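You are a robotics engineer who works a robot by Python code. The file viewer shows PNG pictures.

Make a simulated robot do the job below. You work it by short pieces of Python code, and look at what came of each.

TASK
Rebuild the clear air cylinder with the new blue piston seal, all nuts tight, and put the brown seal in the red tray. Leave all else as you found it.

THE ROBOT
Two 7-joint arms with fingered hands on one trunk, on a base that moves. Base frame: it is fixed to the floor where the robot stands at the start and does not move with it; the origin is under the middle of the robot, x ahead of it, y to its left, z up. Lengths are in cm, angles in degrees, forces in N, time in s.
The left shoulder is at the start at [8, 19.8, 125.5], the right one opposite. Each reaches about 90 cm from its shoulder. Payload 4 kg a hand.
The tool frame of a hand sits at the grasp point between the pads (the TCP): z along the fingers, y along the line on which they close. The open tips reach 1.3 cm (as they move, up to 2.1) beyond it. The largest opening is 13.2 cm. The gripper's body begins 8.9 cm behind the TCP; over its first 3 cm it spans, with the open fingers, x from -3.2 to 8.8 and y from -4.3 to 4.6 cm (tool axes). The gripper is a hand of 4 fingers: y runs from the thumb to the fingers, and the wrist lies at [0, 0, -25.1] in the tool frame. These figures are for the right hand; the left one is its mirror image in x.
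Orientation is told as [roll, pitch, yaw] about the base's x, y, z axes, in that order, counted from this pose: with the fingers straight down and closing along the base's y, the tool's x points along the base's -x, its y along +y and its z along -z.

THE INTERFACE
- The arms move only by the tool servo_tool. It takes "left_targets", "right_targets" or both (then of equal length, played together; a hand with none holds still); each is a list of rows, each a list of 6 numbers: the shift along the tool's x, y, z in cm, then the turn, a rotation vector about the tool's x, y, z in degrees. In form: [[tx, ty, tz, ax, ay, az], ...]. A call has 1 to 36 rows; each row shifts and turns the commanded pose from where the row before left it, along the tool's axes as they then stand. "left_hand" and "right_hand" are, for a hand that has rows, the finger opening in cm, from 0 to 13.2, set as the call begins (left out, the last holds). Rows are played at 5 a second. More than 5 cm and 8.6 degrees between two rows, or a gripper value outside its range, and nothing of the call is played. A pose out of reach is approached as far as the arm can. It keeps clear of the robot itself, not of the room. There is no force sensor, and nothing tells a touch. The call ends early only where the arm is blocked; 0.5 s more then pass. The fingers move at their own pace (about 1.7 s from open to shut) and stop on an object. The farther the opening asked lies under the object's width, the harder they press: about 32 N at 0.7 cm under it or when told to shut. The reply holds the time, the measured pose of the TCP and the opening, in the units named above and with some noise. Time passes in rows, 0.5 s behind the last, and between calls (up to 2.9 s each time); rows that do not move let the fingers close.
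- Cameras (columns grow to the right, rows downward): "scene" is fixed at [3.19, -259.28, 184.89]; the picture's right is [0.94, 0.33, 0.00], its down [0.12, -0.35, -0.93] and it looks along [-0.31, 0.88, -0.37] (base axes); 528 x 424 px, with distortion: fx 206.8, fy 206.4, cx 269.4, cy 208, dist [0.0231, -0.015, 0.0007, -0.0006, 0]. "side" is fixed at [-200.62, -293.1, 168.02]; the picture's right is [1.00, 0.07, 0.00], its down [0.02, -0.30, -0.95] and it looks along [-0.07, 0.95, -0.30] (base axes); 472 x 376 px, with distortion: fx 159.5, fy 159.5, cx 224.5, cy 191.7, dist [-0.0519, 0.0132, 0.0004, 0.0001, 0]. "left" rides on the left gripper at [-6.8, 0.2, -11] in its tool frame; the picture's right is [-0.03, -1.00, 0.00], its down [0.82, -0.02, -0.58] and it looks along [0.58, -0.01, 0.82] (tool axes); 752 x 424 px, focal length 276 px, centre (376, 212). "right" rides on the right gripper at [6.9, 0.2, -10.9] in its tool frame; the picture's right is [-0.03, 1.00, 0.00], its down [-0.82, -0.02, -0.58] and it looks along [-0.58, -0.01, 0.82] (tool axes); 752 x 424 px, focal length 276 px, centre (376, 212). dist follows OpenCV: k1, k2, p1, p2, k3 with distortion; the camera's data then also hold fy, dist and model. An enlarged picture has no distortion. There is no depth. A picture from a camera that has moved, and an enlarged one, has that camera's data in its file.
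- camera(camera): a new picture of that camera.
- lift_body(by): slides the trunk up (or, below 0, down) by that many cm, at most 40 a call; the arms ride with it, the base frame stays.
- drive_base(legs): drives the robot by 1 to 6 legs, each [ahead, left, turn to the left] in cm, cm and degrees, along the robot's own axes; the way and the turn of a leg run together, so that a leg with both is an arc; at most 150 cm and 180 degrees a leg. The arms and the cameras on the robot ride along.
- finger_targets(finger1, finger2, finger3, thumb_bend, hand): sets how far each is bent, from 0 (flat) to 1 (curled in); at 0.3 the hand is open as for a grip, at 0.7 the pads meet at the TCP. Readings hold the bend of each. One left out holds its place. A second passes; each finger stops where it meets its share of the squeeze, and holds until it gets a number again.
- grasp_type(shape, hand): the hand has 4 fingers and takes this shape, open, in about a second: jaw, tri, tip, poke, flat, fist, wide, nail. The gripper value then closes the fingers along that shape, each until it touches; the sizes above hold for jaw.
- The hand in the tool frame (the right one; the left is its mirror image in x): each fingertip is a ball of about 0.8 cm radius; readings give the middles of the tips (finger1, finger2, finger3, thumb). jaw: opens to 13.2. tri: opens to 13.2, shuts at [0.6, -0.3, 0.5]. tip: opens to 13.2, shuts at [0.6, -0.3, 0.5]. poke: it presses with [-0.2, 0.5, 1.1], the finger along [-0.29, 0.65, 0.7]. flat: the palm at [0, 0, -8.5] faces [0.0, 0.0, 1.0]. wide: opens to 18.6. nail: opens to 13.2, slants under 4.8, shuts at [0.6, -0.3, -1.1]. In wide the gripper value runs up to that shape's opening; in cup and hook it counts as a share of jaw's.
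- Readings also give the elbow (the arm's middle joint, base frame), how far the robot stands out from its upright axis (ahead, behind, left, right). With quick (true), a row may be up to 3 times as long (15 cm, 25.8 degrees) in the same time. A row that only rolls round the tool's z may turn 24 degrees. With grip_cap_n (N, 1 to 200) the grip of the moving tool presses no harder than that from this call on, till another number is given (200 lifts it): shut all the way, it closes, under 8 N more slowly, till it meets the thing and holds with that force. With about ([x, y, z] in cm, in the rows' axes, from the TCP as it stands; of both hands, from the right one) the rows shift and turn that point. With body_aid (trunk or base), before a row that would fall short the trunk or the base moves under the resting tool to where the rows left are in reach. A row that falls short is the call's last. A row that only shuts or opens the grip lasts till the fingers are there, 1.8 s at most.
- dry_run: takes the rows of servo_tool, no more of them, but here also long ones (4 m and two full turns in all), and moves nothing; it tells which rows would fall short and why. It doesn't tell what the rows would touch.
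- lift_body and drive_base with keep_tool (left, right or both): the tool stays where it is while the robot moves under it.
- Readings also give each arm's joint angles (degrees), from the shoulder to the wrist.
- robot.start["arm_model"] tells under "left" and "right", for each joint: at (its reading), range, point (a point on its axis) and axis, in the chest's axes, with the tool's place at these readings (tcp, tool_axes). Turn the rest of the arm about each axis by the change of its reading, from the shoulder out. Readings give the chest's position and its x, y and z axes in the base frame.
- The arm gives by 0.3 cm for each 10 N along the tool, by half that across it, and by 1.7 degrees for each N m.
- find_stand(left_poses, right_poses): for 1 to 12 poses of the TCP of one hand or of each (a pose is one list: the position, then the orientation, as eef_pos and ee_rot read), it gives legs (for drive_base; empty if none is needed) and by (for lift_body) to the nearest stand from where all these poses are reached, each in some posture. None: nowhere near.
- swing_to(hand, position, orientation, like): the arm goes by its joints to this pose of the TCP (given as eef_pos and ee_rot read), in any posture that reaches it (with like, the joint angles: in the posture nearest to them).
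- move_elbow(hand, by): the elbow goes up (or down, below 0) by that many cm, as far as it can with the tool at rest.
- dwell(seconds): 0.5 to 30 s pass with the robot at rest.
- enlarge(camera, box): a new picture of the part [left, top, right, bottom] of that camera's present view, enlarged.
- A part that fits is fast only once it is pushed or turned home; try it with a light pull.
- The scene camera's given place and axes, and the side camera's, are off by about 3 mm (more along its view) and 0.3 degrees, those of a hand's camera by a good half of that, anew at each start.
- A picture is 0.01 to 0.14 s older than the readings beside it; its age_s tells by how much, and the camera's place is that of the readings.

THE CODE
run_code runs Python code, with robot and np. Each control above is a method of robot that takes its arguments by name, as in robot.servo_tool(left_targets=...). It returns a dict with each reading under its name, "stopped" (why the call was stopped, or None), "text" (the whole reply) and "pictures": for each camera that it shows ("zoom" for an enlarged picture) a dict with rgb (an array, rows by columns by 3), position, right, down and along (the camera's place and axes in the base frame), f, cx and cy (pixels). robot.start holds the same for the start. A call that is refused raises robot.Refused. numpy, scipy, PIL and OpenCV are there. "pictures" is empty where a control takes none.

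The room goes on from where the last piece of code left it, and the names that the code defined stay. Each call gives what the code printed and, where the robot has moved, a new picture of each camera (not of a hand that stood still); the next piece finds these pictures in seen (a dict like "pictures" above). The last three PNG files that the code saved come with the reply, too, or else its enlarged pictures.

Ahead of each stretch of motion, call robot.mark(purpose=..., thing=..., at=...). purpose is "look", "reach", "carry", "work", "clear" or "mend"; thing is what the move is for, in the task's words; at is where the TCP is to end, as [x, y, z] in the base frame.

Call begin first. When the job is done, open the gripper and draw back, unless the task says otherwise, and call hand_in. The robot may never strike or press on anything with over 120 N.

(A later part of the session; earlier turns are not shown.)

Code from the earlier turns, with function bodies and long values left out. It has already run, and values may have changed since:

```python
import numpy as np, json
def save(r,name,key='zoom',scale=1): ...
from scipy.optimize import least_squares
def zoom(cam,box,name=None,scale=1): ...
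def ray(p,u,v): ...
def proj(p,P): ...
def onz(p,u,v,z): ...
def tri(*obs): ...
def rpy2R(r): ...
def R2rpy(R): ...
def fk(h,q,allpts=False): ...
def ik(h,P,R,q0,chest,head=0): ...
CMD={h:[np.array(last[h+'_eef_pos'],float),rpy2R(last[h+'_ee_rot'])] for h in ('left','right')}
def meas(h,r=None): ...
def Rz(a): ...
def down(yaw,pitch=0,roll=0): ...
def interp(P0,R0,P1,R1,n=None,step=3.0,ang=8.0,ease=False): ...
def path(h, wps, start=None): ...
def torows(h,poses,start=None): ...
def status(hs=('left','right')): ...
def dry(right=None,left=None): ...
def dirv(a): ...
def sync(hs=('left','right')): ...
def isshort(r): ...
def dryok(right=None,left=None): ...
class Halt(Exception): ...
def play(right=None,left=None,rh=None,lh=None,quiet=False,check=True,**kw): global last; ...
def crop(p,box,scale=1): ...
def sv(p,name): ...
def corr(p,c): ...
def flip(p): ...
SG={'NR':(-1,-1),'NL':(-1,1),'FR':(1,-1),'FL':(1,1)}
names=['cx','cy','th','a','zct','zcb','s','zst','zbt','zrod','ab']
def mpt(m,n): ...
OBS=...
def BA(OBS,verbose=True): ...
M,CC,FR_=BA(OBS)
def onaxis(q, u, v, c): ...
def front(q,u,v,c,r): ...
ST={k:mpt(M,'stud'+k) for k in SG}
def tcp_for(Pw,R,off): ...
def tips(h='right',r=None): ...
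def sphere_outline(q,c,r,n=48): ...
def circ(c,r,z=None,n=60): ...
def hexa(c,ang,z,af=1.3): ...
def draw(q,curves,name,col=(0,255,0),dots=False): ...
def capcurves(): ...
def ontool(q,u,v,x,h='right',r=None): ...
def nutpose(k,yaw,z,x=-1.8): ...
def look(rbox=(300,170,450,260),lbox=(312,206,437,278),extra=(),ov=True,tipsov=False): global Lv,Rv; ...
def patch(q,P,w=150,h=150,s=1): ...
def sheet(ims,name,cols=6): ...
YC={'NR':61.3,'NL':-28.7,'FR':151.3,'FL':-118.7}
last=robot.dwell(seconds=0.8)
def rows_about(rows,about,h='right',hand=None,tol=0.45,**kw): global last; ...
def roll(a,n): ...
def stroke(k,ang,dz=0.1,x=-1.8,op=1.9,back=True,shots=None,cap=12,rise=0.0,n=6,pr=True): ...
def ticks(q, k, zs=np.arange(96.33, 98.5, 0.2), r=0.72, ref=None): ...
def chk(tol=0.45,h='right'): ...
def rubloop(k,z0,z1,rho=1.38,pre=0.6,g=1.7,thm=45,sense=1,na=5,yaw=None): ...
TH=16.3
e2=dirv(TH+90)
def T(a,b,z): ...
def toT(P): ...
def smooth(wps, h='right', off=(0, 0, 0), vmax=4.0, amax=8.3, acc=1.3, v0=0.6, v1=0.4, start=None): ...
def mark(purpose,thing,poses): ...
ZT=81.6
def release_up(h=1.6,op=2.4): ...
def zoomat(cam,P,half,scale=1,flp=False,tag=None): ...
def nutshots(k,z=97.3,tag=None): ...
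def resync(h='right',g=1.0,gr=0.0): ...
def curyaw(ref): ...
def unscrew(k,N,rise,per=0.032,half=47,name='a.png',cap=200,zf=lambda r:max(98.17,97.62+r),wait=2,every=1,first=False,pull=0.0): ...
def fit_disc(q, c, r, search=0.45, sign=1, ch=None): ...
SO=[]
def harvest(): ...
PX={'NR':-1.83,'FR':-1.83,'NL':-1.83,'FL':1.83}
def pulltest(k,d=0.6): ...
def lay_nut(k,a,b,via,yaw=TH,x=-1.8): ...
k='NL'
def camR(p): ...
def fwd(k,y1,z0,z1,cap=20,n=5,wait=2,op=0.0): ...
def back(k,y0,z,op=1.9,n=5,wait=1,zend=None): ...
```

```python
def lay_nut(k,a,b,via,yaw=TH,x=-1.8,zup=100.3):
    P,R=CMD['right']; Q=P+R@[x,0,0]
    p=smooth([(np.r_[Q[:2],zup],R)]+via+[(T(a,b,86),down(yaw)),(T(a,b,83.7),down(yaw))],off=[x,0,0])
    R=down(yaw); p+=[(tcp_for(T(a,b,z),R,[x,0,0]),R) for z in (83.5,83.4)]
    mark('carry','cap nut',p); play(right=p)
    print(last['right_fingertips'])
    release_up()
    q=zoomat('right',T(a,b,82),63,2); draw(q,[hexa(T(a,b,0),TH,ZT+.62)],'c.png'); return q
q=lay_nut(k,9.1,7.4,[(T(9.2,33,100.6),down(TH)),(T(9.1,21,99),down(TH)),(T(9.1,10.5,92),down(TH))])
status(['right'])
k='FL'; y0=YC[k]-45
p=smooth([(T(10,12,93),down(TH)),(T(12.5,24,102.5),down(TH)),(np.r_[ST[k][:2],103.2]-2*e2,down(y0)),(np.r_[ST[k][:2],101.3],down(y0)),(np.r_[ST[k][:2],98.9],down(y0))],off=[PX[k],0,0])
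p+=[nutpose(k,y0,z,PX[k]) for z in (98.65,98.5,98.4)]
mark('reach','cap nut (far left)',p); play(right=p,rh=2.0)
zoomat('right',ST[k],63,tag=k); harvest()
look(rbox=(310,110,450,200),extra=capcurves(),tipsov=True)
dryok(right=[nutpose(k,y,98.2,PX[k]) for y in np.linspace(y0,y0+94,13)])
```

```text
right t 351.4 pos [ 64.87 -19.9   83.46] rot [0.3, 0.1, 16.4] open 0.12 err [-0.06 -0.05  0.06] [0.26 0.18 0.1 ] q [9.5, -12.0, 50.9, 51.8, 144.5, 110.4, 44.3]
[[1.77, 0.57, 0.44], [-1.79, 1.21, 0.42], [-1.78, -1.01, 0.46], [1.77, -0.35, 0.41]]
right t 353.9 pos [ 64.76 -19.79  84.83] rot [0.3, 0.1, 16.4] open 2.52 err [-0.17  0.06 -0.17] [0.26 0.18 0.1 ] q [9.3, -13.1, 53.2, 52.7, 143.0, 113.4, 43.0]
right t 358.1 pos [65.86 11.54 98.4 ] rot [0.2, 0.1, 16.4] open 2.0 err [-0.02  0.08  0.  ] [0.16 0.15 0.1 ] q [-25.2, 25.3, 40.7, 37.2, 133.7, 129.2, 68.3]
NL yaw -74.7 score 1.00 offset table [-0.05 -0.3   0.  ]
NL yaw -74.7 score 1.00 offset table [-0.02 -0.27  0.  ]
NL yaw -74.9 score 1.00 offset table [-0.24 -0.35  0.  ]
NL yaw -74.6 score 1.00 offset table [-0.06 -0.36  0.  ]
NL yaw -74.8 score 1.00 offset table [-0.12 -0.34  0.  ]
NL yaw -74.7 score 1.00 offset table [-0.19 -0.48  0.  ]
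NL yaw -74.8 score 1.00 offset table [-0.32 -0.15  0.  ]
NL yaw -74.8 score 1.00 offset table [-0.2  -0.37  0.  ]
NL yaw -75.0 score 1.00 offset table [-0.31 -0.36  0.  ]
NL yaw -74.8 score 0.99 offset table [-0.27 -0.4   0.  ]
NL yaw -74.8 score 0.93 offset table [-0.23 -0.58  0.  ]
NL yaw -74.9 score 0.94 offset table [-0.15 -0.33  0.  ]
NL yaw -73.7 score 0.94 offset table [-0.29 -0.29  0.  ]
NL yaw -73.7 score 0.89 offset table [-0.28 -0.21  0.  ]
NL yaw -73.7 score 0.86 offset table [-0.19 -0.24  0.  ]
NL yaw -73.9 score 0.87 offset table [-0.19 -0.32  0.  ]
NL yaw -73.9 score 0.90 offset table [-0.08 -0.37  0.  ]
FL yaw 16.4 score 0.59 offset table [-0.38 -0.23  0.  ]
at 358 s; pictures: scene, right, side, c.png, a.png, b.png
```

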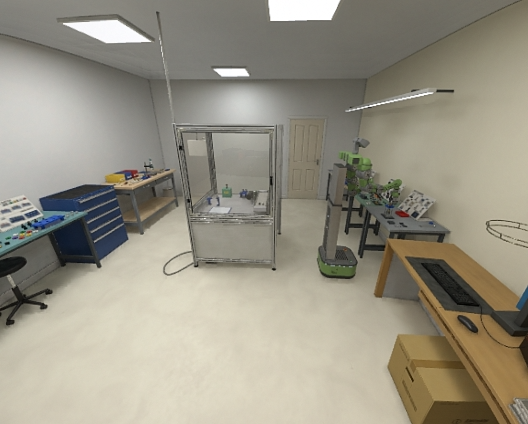

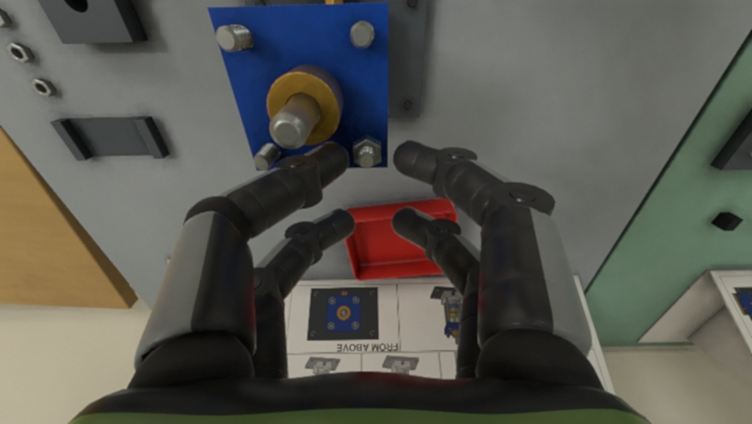

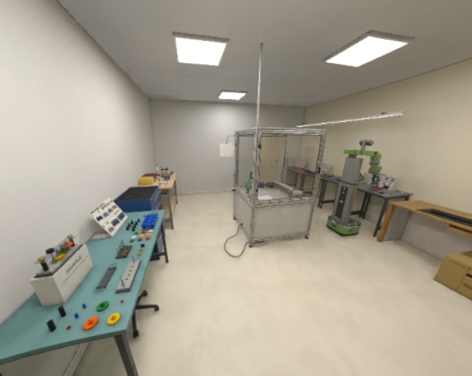

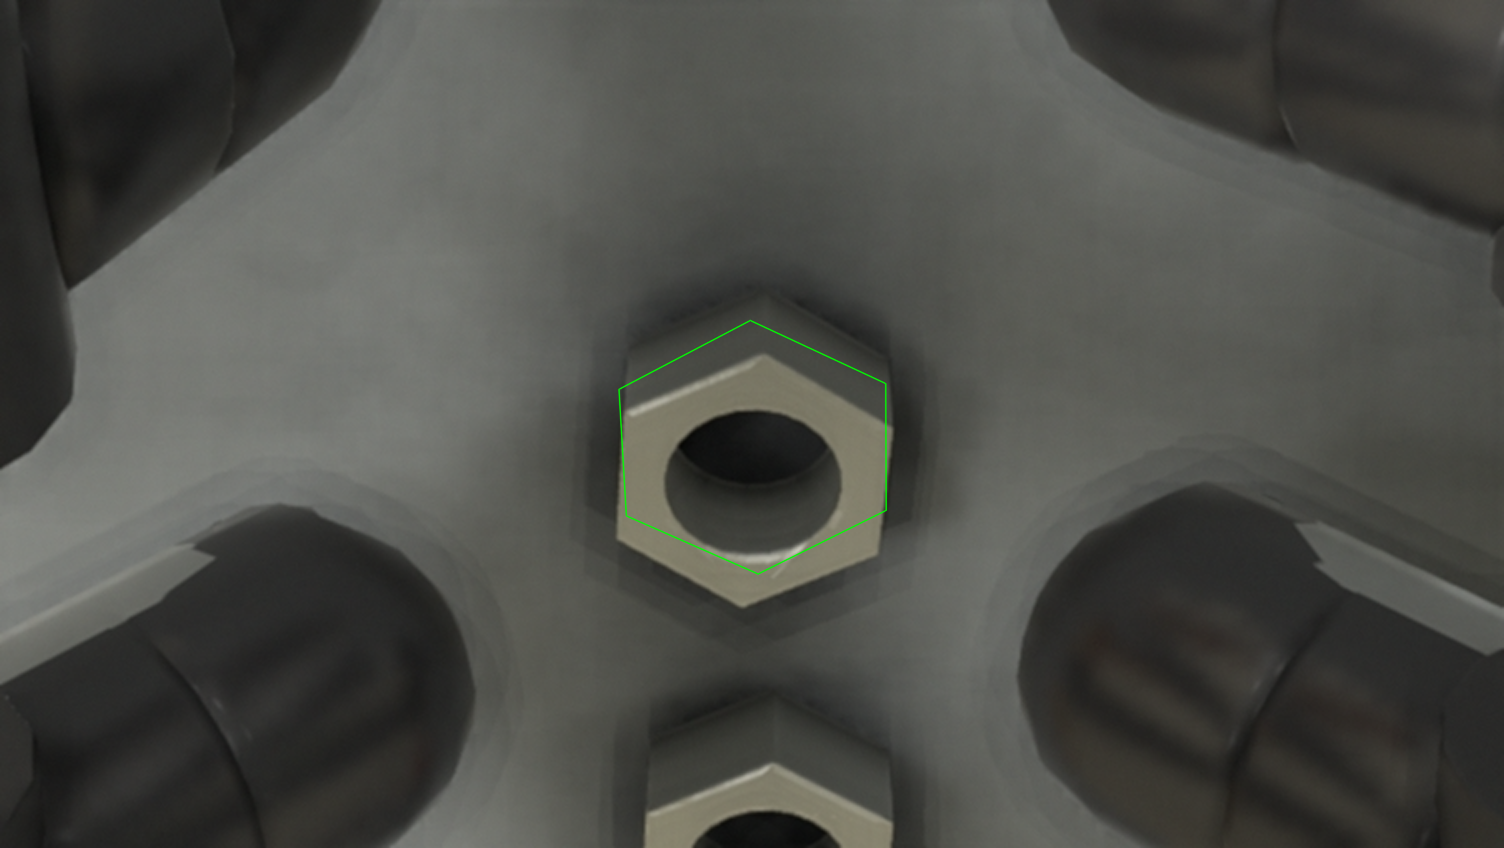

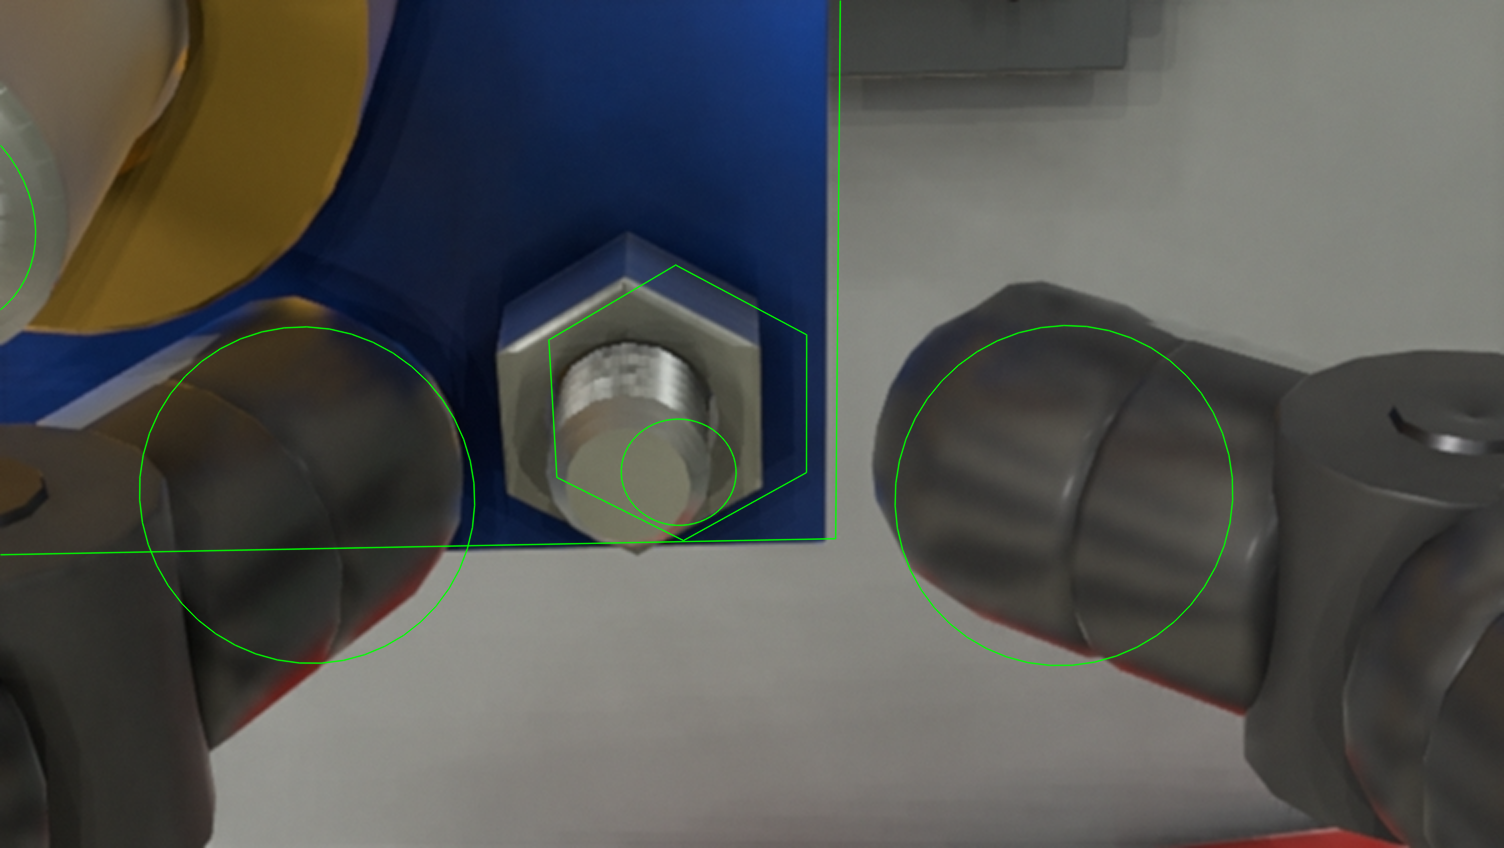

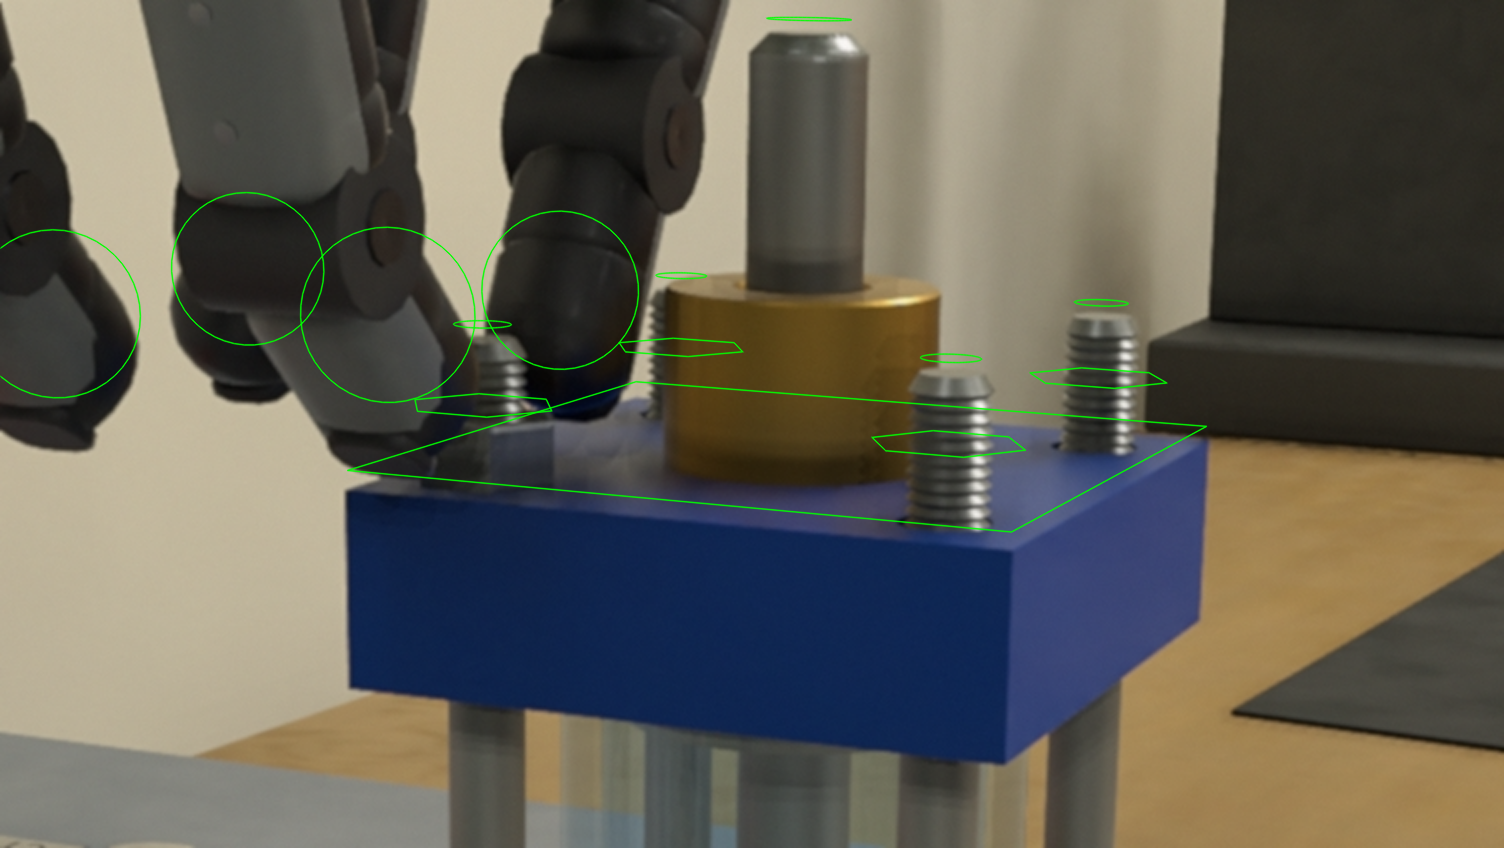

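```python
SO=SO[:-1]
rawR=[('right',z,{'stud'+tag:tuple(uv)}) for cam,z,tag,uv in SO]
def BA(OBS,sp=0.08,sr=0.12,verbose=True):
    free=['scrNL','scrNR','scrFR','scrFL','hole']
    x0=np.r_[[M[n] for n in names],CC['right'],CC['left'],np.concatenate([FR_[n] for n in free]),np.zeros(6*len(OBS))]
    def unpack(x):
        return dict(zip(names,x[:11])),{'right':x[11:17],'left':x[17:23]},dict(zip(free,x[23:38].reshape(-1,3))),x[38:].reshape(-1,6)
    def f(x):
        m,c,fr,pv=unpack(x); res=[]
        for i,(h,p,o) in enumerate(OBS):
            q=corr(p,c[h]+pv[i])
            P=np.array([fr[n] if n in fr else mpt(m,n) for n in o])
            res+=list(((proj(q,P)-np.array(list(o.values())))/2.5).ravel())
        for h in c: res+=list(c[h][:3]/0.2)+list(c[h][3:]/0.2)
        res+=list((pv/np.array([sp,sp,sp,sr,sr,sr])).ravel())
        return np.array(res)
    s=least_squares(f,x0); m,c,fr,pv=unpack(s.x)
    sd=np.sqrt(np.abs(np.diag(np.linalg.pinv(s.jac.T@s.jac))))
    if verbose: print({k:round(float(v),3) for k,v in m.items()}); print(c); print(fr); print('sd',sd[:23]); print(pv.std(0))
    return m,c,fr
M2,CC2,FR2=BA(OBS+rawR)
print(toT([M2['cx'],M2['cy'],0]),toT([M['cx'],M['cy'],0]))
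```

```text
{'cx': 62.462, 'cy': 7.858, 'th': 16.138, 'a': 3.381, 'zct': 96.442, 'zcb': 94.491, 's': 2.405, 'zst': 97.837, 'zbt': 85.424, 'zrod': 100.712, 'ab': 3.375}
{'right': array([ 0.18, -0.22, -0.17, -0.02,  0.12,  0.08]), 'left': array([ 0.19, -0.12, -0.1 ,  0.07, -0.1 ,  0.1 ])}
{'scrNL': array([57.21, 12.4 , 82.98]), 'scrNR': array([60.45,  1.21, 83.06]), 'scrFR': array([67.79,  3.38, 82.92]), 'scrFL': array([-3494.77,  8926.54, 27141.56]), 'hole': array([ 63.46, -11.66,  83.69])}
sd [0.01 0.02 0.14 0.01 0.12 0.12 0.01 0.12 0.13 0.12 0.01 0.04 0.07 0.12 0.1  0.12 0.1  0.07 0.11 0.11 0.1  0.12 0.11]
[0.06 0.05 0.01 0.03 0.04 0.01]
[12.71 34.68  0.  ] [12.83 34.62  0.  ]
at 358 s; pictures: none, as the robot has not moved
```

```python
def BA(OBS,sp=0.08,sr=0.12,verbose=True):
    free=['scrNL','scrNR','scrFR','hole']
    x0=np.r_[[M[n] for n in names],CC['right'],CC['left'],np.concatenate([FR_[n] for n in free]),np.zeros(6*len(OBS))]
    def unpack(x):
        return dict(zip(names,x[:11])),{'right':x[11:17],'left':x[17:23]},dict(zip(free,x[23:35].reshape(-1,3))),x[35:].reshape(-1,6)
    def f(x):
        m,c,fr,pv=unpack(x); res=[(m['zct']-96.35)/0.01,(m['a']-3.4)/0.01]
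        for i,(h,p,o) in enumerate(OBS):
            o={n:v for n,v in o.items() if n!='scrFL'}
            q=corr(p,c[h]+pv[i])
            P=np.array([fr[n] if n in fr else mpt(m,n) for n in o])
            res+=list(((proj(q,P)-np.array(list(o.values())))/2.5).ravel())
        for h in c: res+=list(c[h][:3]/0.2)+list(c[h][3:]/0.2)
        res+=list((pv/np.array([sp,sp,sp,sr,sr,sr])).ravel())
        return np.array(res)
    s=least_squares(f,x0); m,c,fr,pv=unpack(s.x)
    if verbose: print({k:round(float(v),3) for k,v in m.items()}); print(c); print(fr)
    return m,c,fr
M,CC,FR_=BA(OBS+rawR)
ST={k_:mpt(M,'stud'+k_) for k_ in SG}; CY=np.array([M['cx'],M['cy']])
robot.mark(purpose='work',thing='cap nut (far left)',at=list(map(float,nutpose(k,YC[k]+45,98.2,PX[k])[0])))
play(right=[nutpose(k,y0,98.22,PX[k])],check=False)
rise=unscrew(k,6,0.0,first=True,half=46,wait=2,cap=200,zf=lambda r:98.15)
```

```text
{'cx': 62.464, 'cy': 7.857, 'th': 16.119, 'a': 3.39, 'zct': 96.351, 'zcb': 94.397, 's': 2.41, 'zst': 97.749, 'zbt': 85.315, 'zrod': 100.629, 'ab': 3.38}
{'right': array([ 0.18, -0.27, -0.14, -0.02,  0.1 ,  0.08]), 'left': array([ 0.18, -0.18, -0.11,  0.08, -0.1 ,  0.11])}
{'scrNL': array([57.2 , 12.41, 82.87]), 'scrNR': array([60.44,  1.2 , 82.94]), 'scrFR': array([67.8 ,  3.37, 82.82]), 'hole': array([ 63.45, -11.68,  83.59])}
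right t 358.6 pos [65.73 11.47 98.19] rot [0.2, -0.1, 16.5] open 2.0 err [-0.14  0.12 -0.03] [ 0.22 -0.04  0.2 ] q [-25.1, 24.7, 41.0, 37.5, 133.7, 129.3, 68.2]
0 dt 0.0 2.5 back None err [-0.04 -0.36  0.17] z 98.35 tips 0.74 -0.68
1 dt 1.7 2.6 back [ 0.01 -0.04  0.05] err [-0.02 -0.32  0.16] z 98.34 tips 0.63 -0.9
2 dt 1.8 2.3 back [-0.05  0.01 -0.05] err [ 0.01 -0.28  0.25] z 98.43 tips 0.71 -0.85
3 dt 1.7 2.5 back [0.01 0.12 0.23] err [-0.06 -0.15  0.27] z 98.45 tips 0.72 -0.88
4 dt 1.7 2.3 back [-0.05  0.03  0.08] err [-0.05 -0.03  0.2 ] z 98.38 tips 0.75 -0.87
5 dt 1.8 2.5 back [-0.01  0.02  0.02] err [-0.03 -0.04  0.46] z 98.64 tips 0.82 -0.15
at 382 s; pictures: scene, right, side, a.png
```

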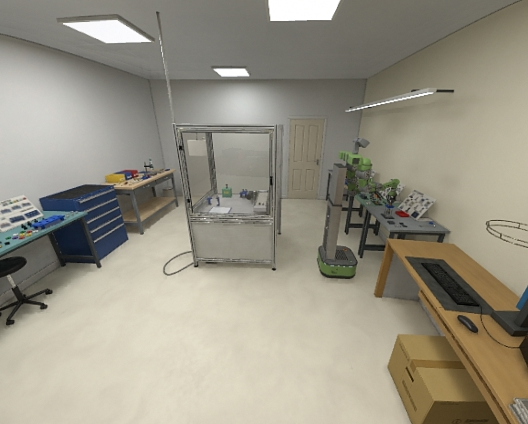

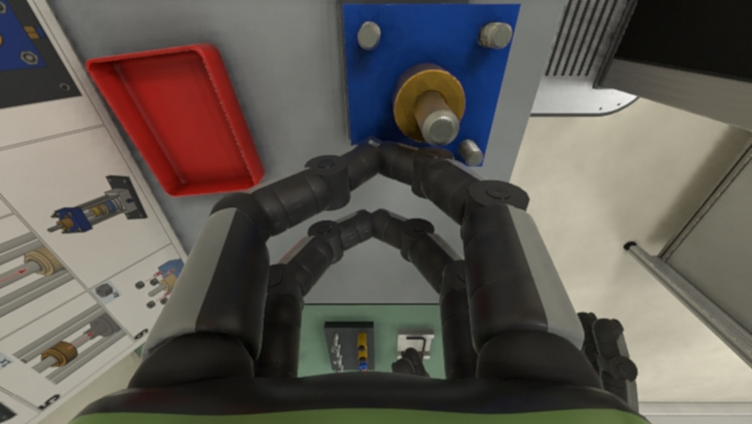

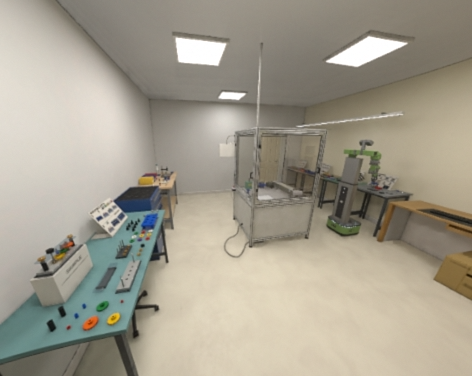

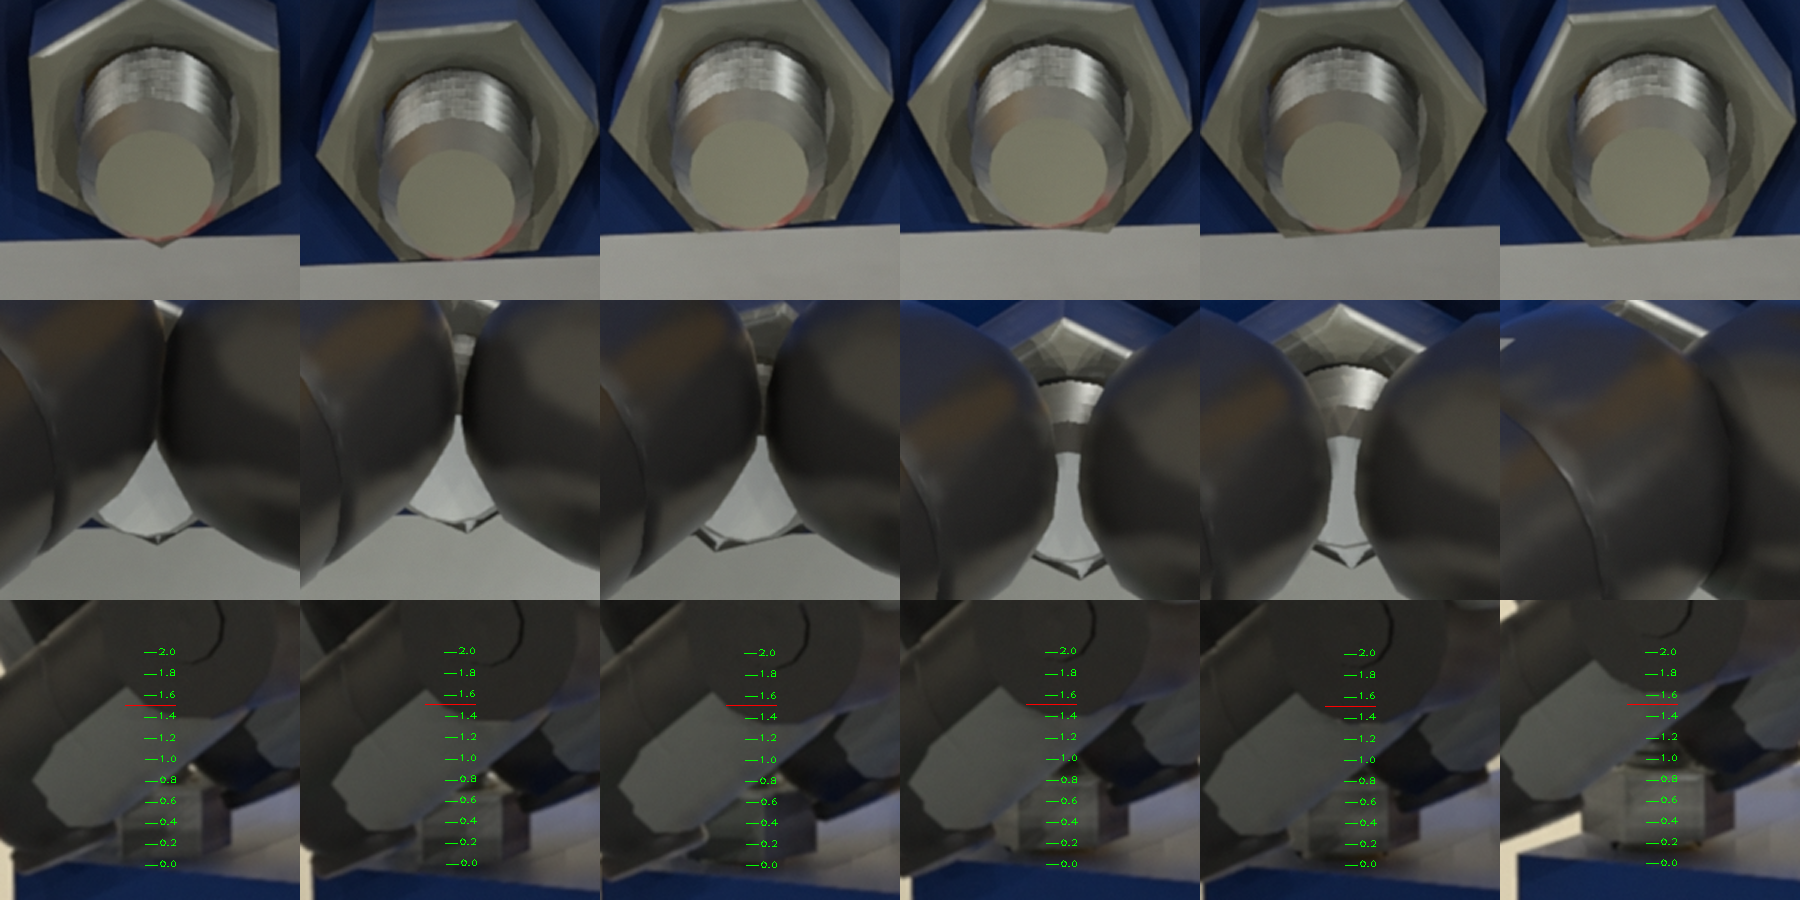

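```python
rise=unscrew(k,8,0.13,half=47,wait=2,cap=20,zf=lambda r:98.1,every=2)
```

```text
0 dt 1.6 2.3 back [-0.11  0.07 -0.04] err [ 0.01 -0.06  0.35] z 98.48 tips 0.66 -0.94
1 dt 1.7 2.3 back [0.07 0.11 0.12] err [ 0.06 -0.25  0.47] z 98.6 tips 0.87 -0.62
2 dt 1.6 2.2 back [0.07 0.08 0.01] err [-0.04 -0.05  0.31] z 98.44 tips 0.77 -0.59
3 dt 1.7 2.1 back [-0.02 -0.03  0.  ] err [-0.04 -0.26  0.21] z 98.34 tips 0.76 -0.66
4 dt 1.5 2.1 back [-0.06 -0.06  0.1 ] err [-0.17 -0.16  0.29] z 98.42 tips 0.7 -0.6
5 dt 1.5 2.3 back [-0.08 -0.14  0.  ] err [-0.09  0.04  0.51] z 98.64 tips 0.86 -0.48
6 dt 1.7 2.1 back [-0.07 -0.08 -0.04] err [0.03 0.   0.4 ] z 98.53 tips 0.64 -0.72
7 dt 1.7 2.4 back [ 0.07 -0.14 -0.04] err [-0.05 -0.17  0.39] z 98.52 tips 0.75 -0.64
at 413 s; pictures: scene, side, a.png
```

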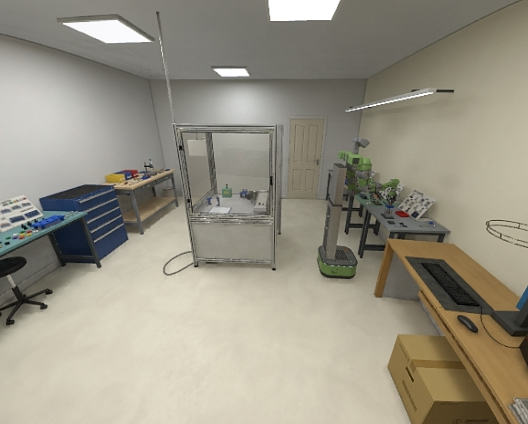

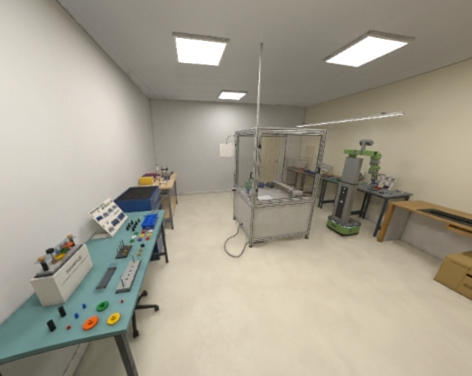

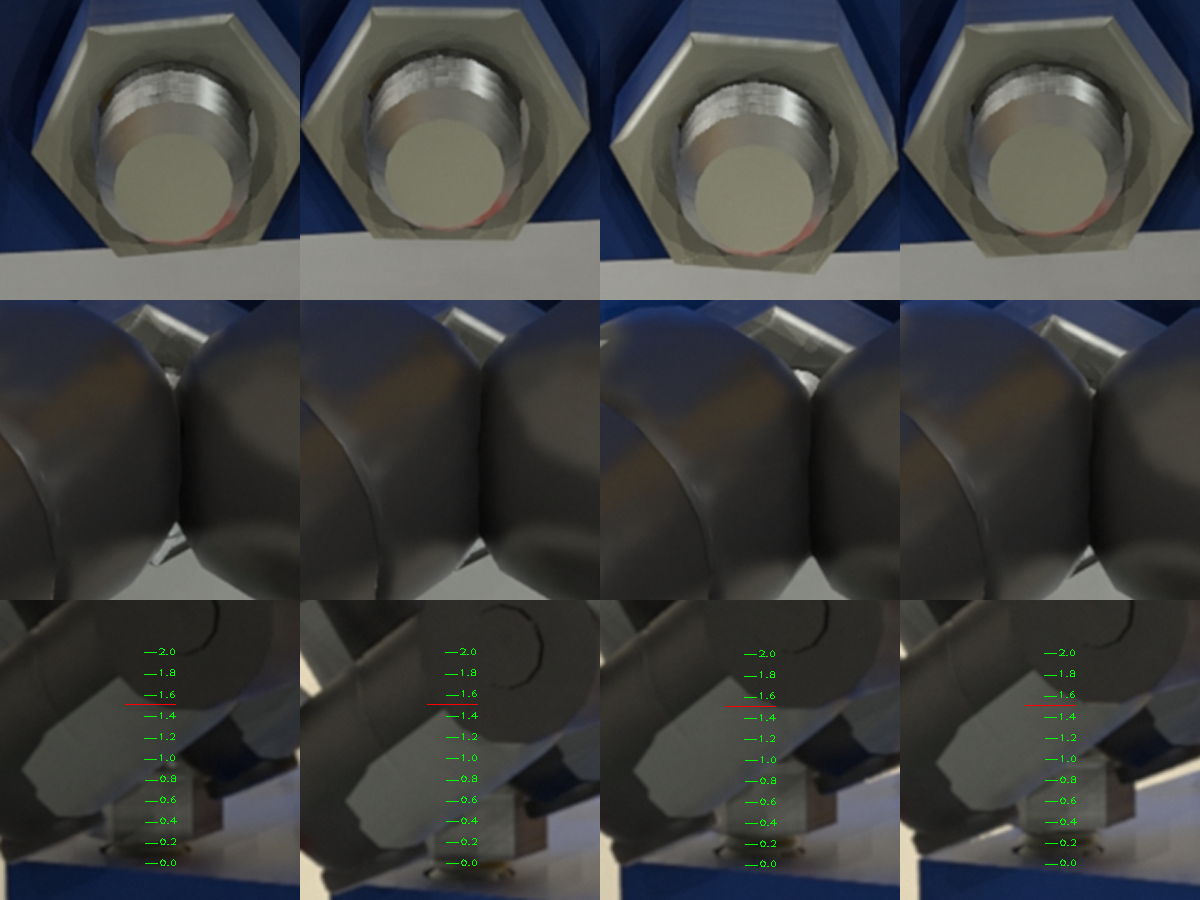

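```python
rise=unscrew(k,6,0.3,half=47,wait=3,cap=20,zf=lambda r:98.05)
```

```text
0 dt 1.8 2.3 back [-0.01  0.09  0.14] err [-0.08 -0.02  0.44] z 98.52 tips 0.71 -0.69
1 dt 1.7 2.5 back [-0.06 -0.1   0.07] err [0.04 0.01 0.31] z 98.39 tips 0.81 -0.67
2 dt 2.0 2.4 back [-0.04 -0.01  0.18] err [ 0.11 -0.09  0.51] z 98.59 tips 0.88 -0.67
3 dt 1.6 2.3 back [ 0.08 -0.07  0.05] err [ 0.1  -0.02 -0.  ] z 98.08 tips 1.11 -1.18
4 dt 1.6 2.5 back [ 0.04 -0.1   0.06] err [ 0.2  -0.48 -0.05] z 98.03 tips 1.02 -1.06
5 dt 1.7 2.4 back [-0.05 -0.09 -0.09] err [-0.05 -0.09  0.01] z 98.09 tips 1.09 -1.22
at 438 s; pictures: scene, right, side, a.png
```

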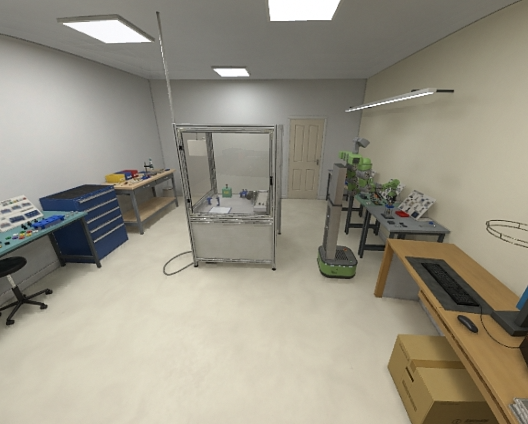

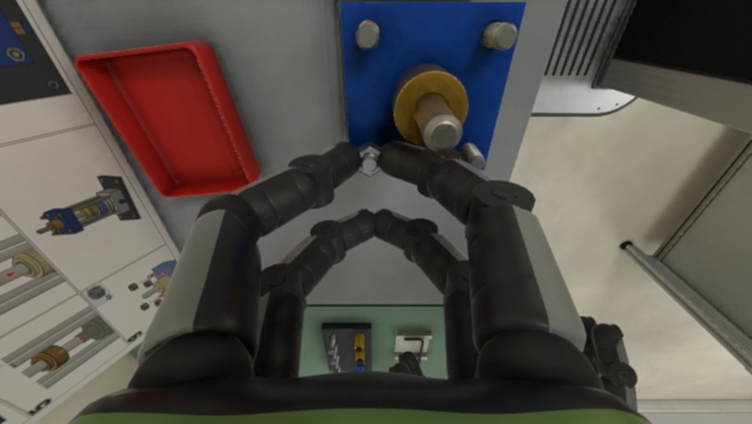

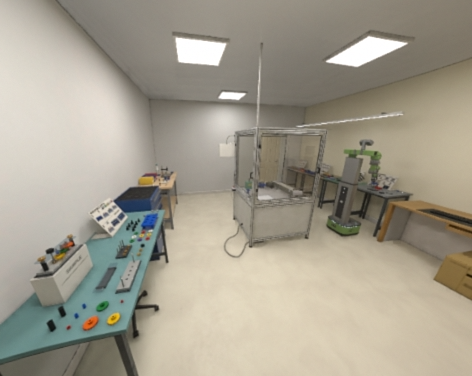

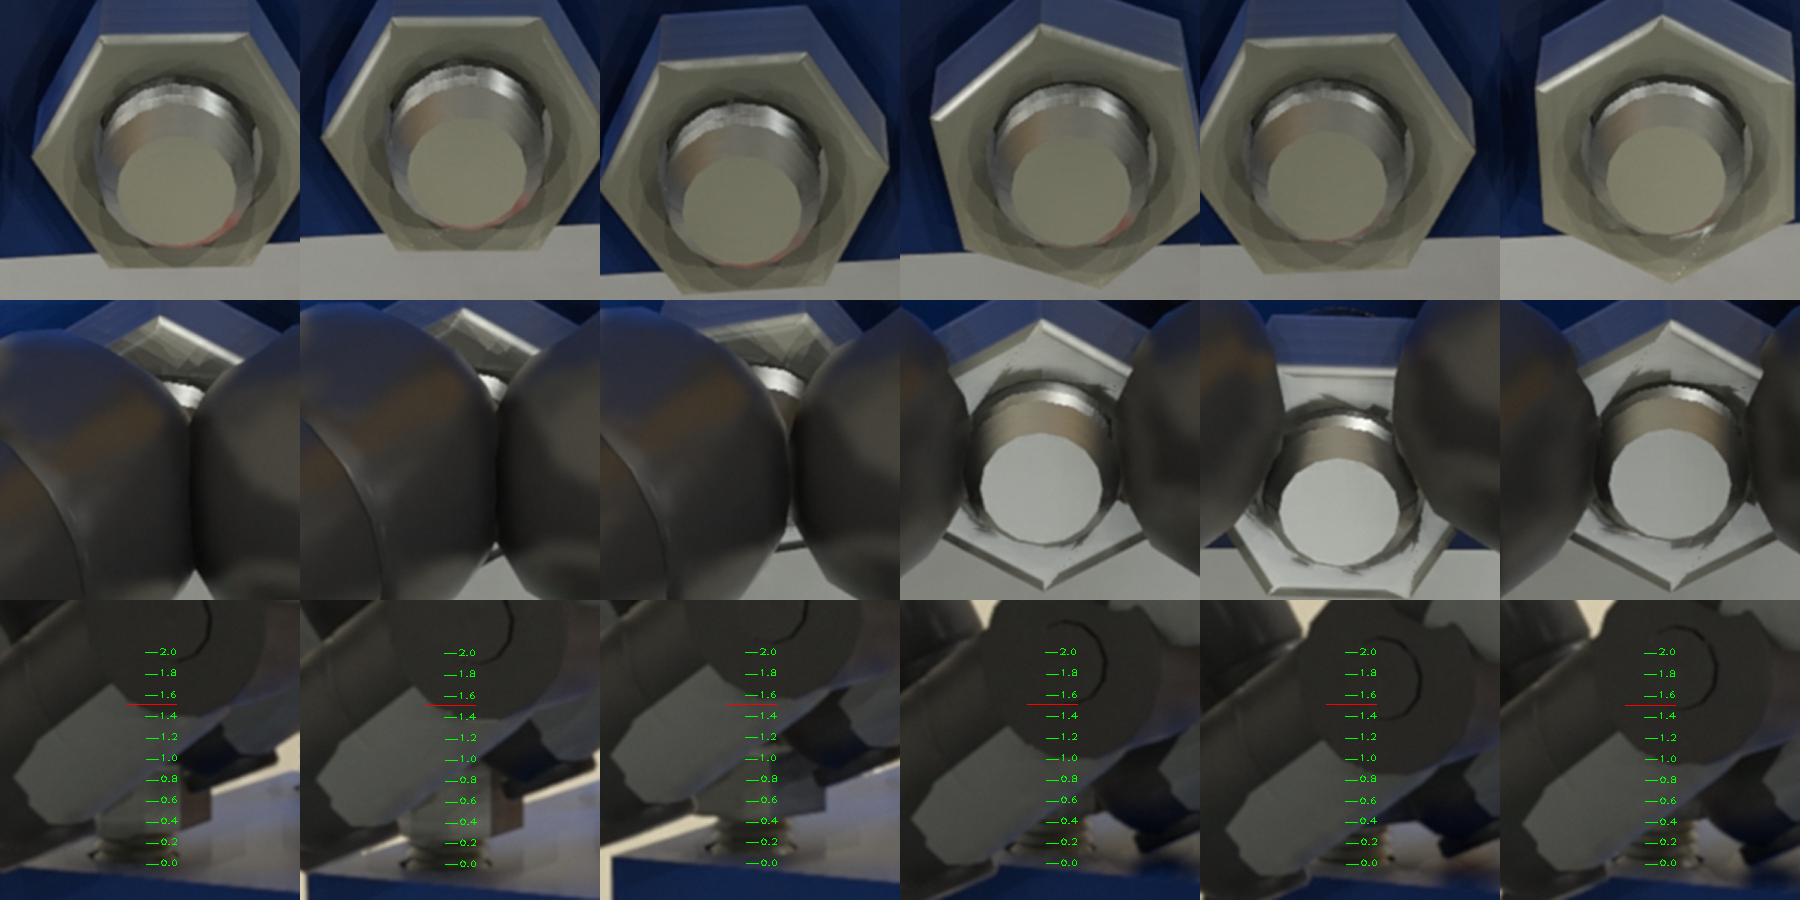

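```python
rise=unscrew(k,2,0.45,half=46,wait=2,cap=20,zf=lambda r:98.1)
pulltest(k,0.5)
```

```text
0 dt 1.7 2.3 back [-0.08 -0.06  0.11] err [-0.11  0.03  0.12] z 98.25 tips 0.98 -1.29
1 dt 1.7 2.2 back [-0.01  0.03 -0.04] err [-0.03  0.09  0.04] z 98.17 tips 1.1 -1.18
pull: rose 0.44 of 0.5 [[1.89, 1.1, 0.38], [-1.82, 0.3, 0.52], [-1.76, -0.66, 0.39], [1.83, -1.18, 0.36]]
at 446 s; pictures: scene, right, side, a.png, b.png
```

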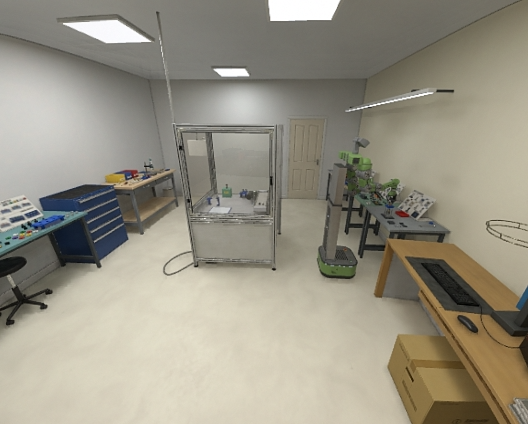

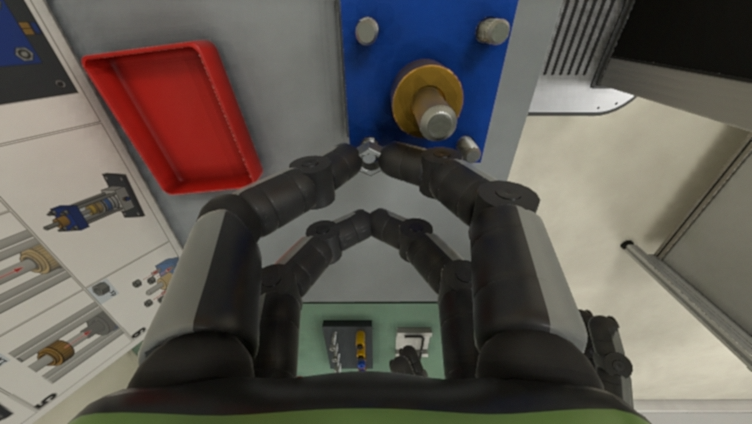

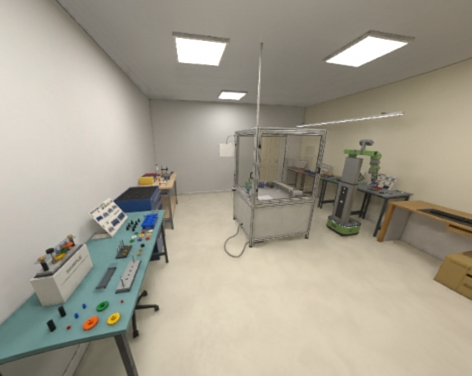

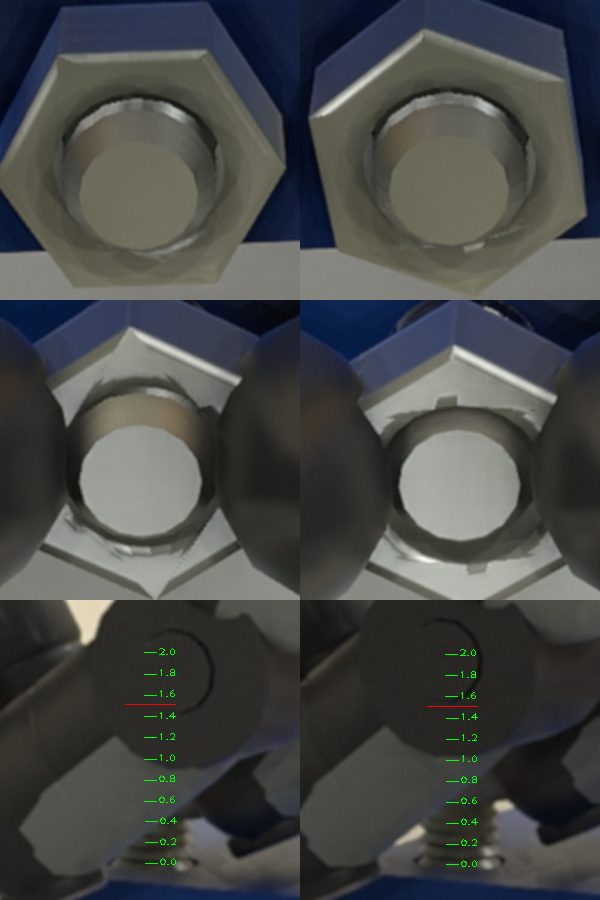

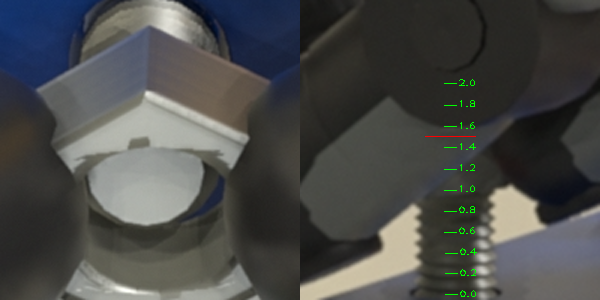

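```python
q=lay_nut(k,6.6,7.4,[(T(14.5,34,103.6),down(115)),(T(11,22,101),down(150)),(T(7,10.5,92),down(190))],yaw=TH+180,x=1.8,zup=102.2)
status(['right'])
Rn=corr(zoom('right',(200,0,600,260),'a.png',2),CC['right'])
```

```text
right t 451.3 pos [ 62.47 -20.41  83.38] rot [-0.1, 0.0, -163.8] open 0.66 err [-0.06  0.14 -0.02] [ 0.1   0.03 -0.1 ] q [9.7, -23.6, 68.7, 41.2, 147.4, 104.2, -132.5]
[[1.89, 1.1, 0.38], [-1.82, 0.3, 0.52], [-1.76, -0.66, 0.39], [1.78, -1.13, 0.36]]
right t 453.4 pos [ 62.57 -20.51  85.01] rot [-0.1, 0.0, -163.8] open 2.32 err [0.04 0.04 0.01] [ 0.1   0.03 -0.1 ] q [9.8, -25.0, 71.4, 42.1, 146.0, 107.1, -134.0]
at 453 s; pictures: scene, right, side, c.png, a.png
```

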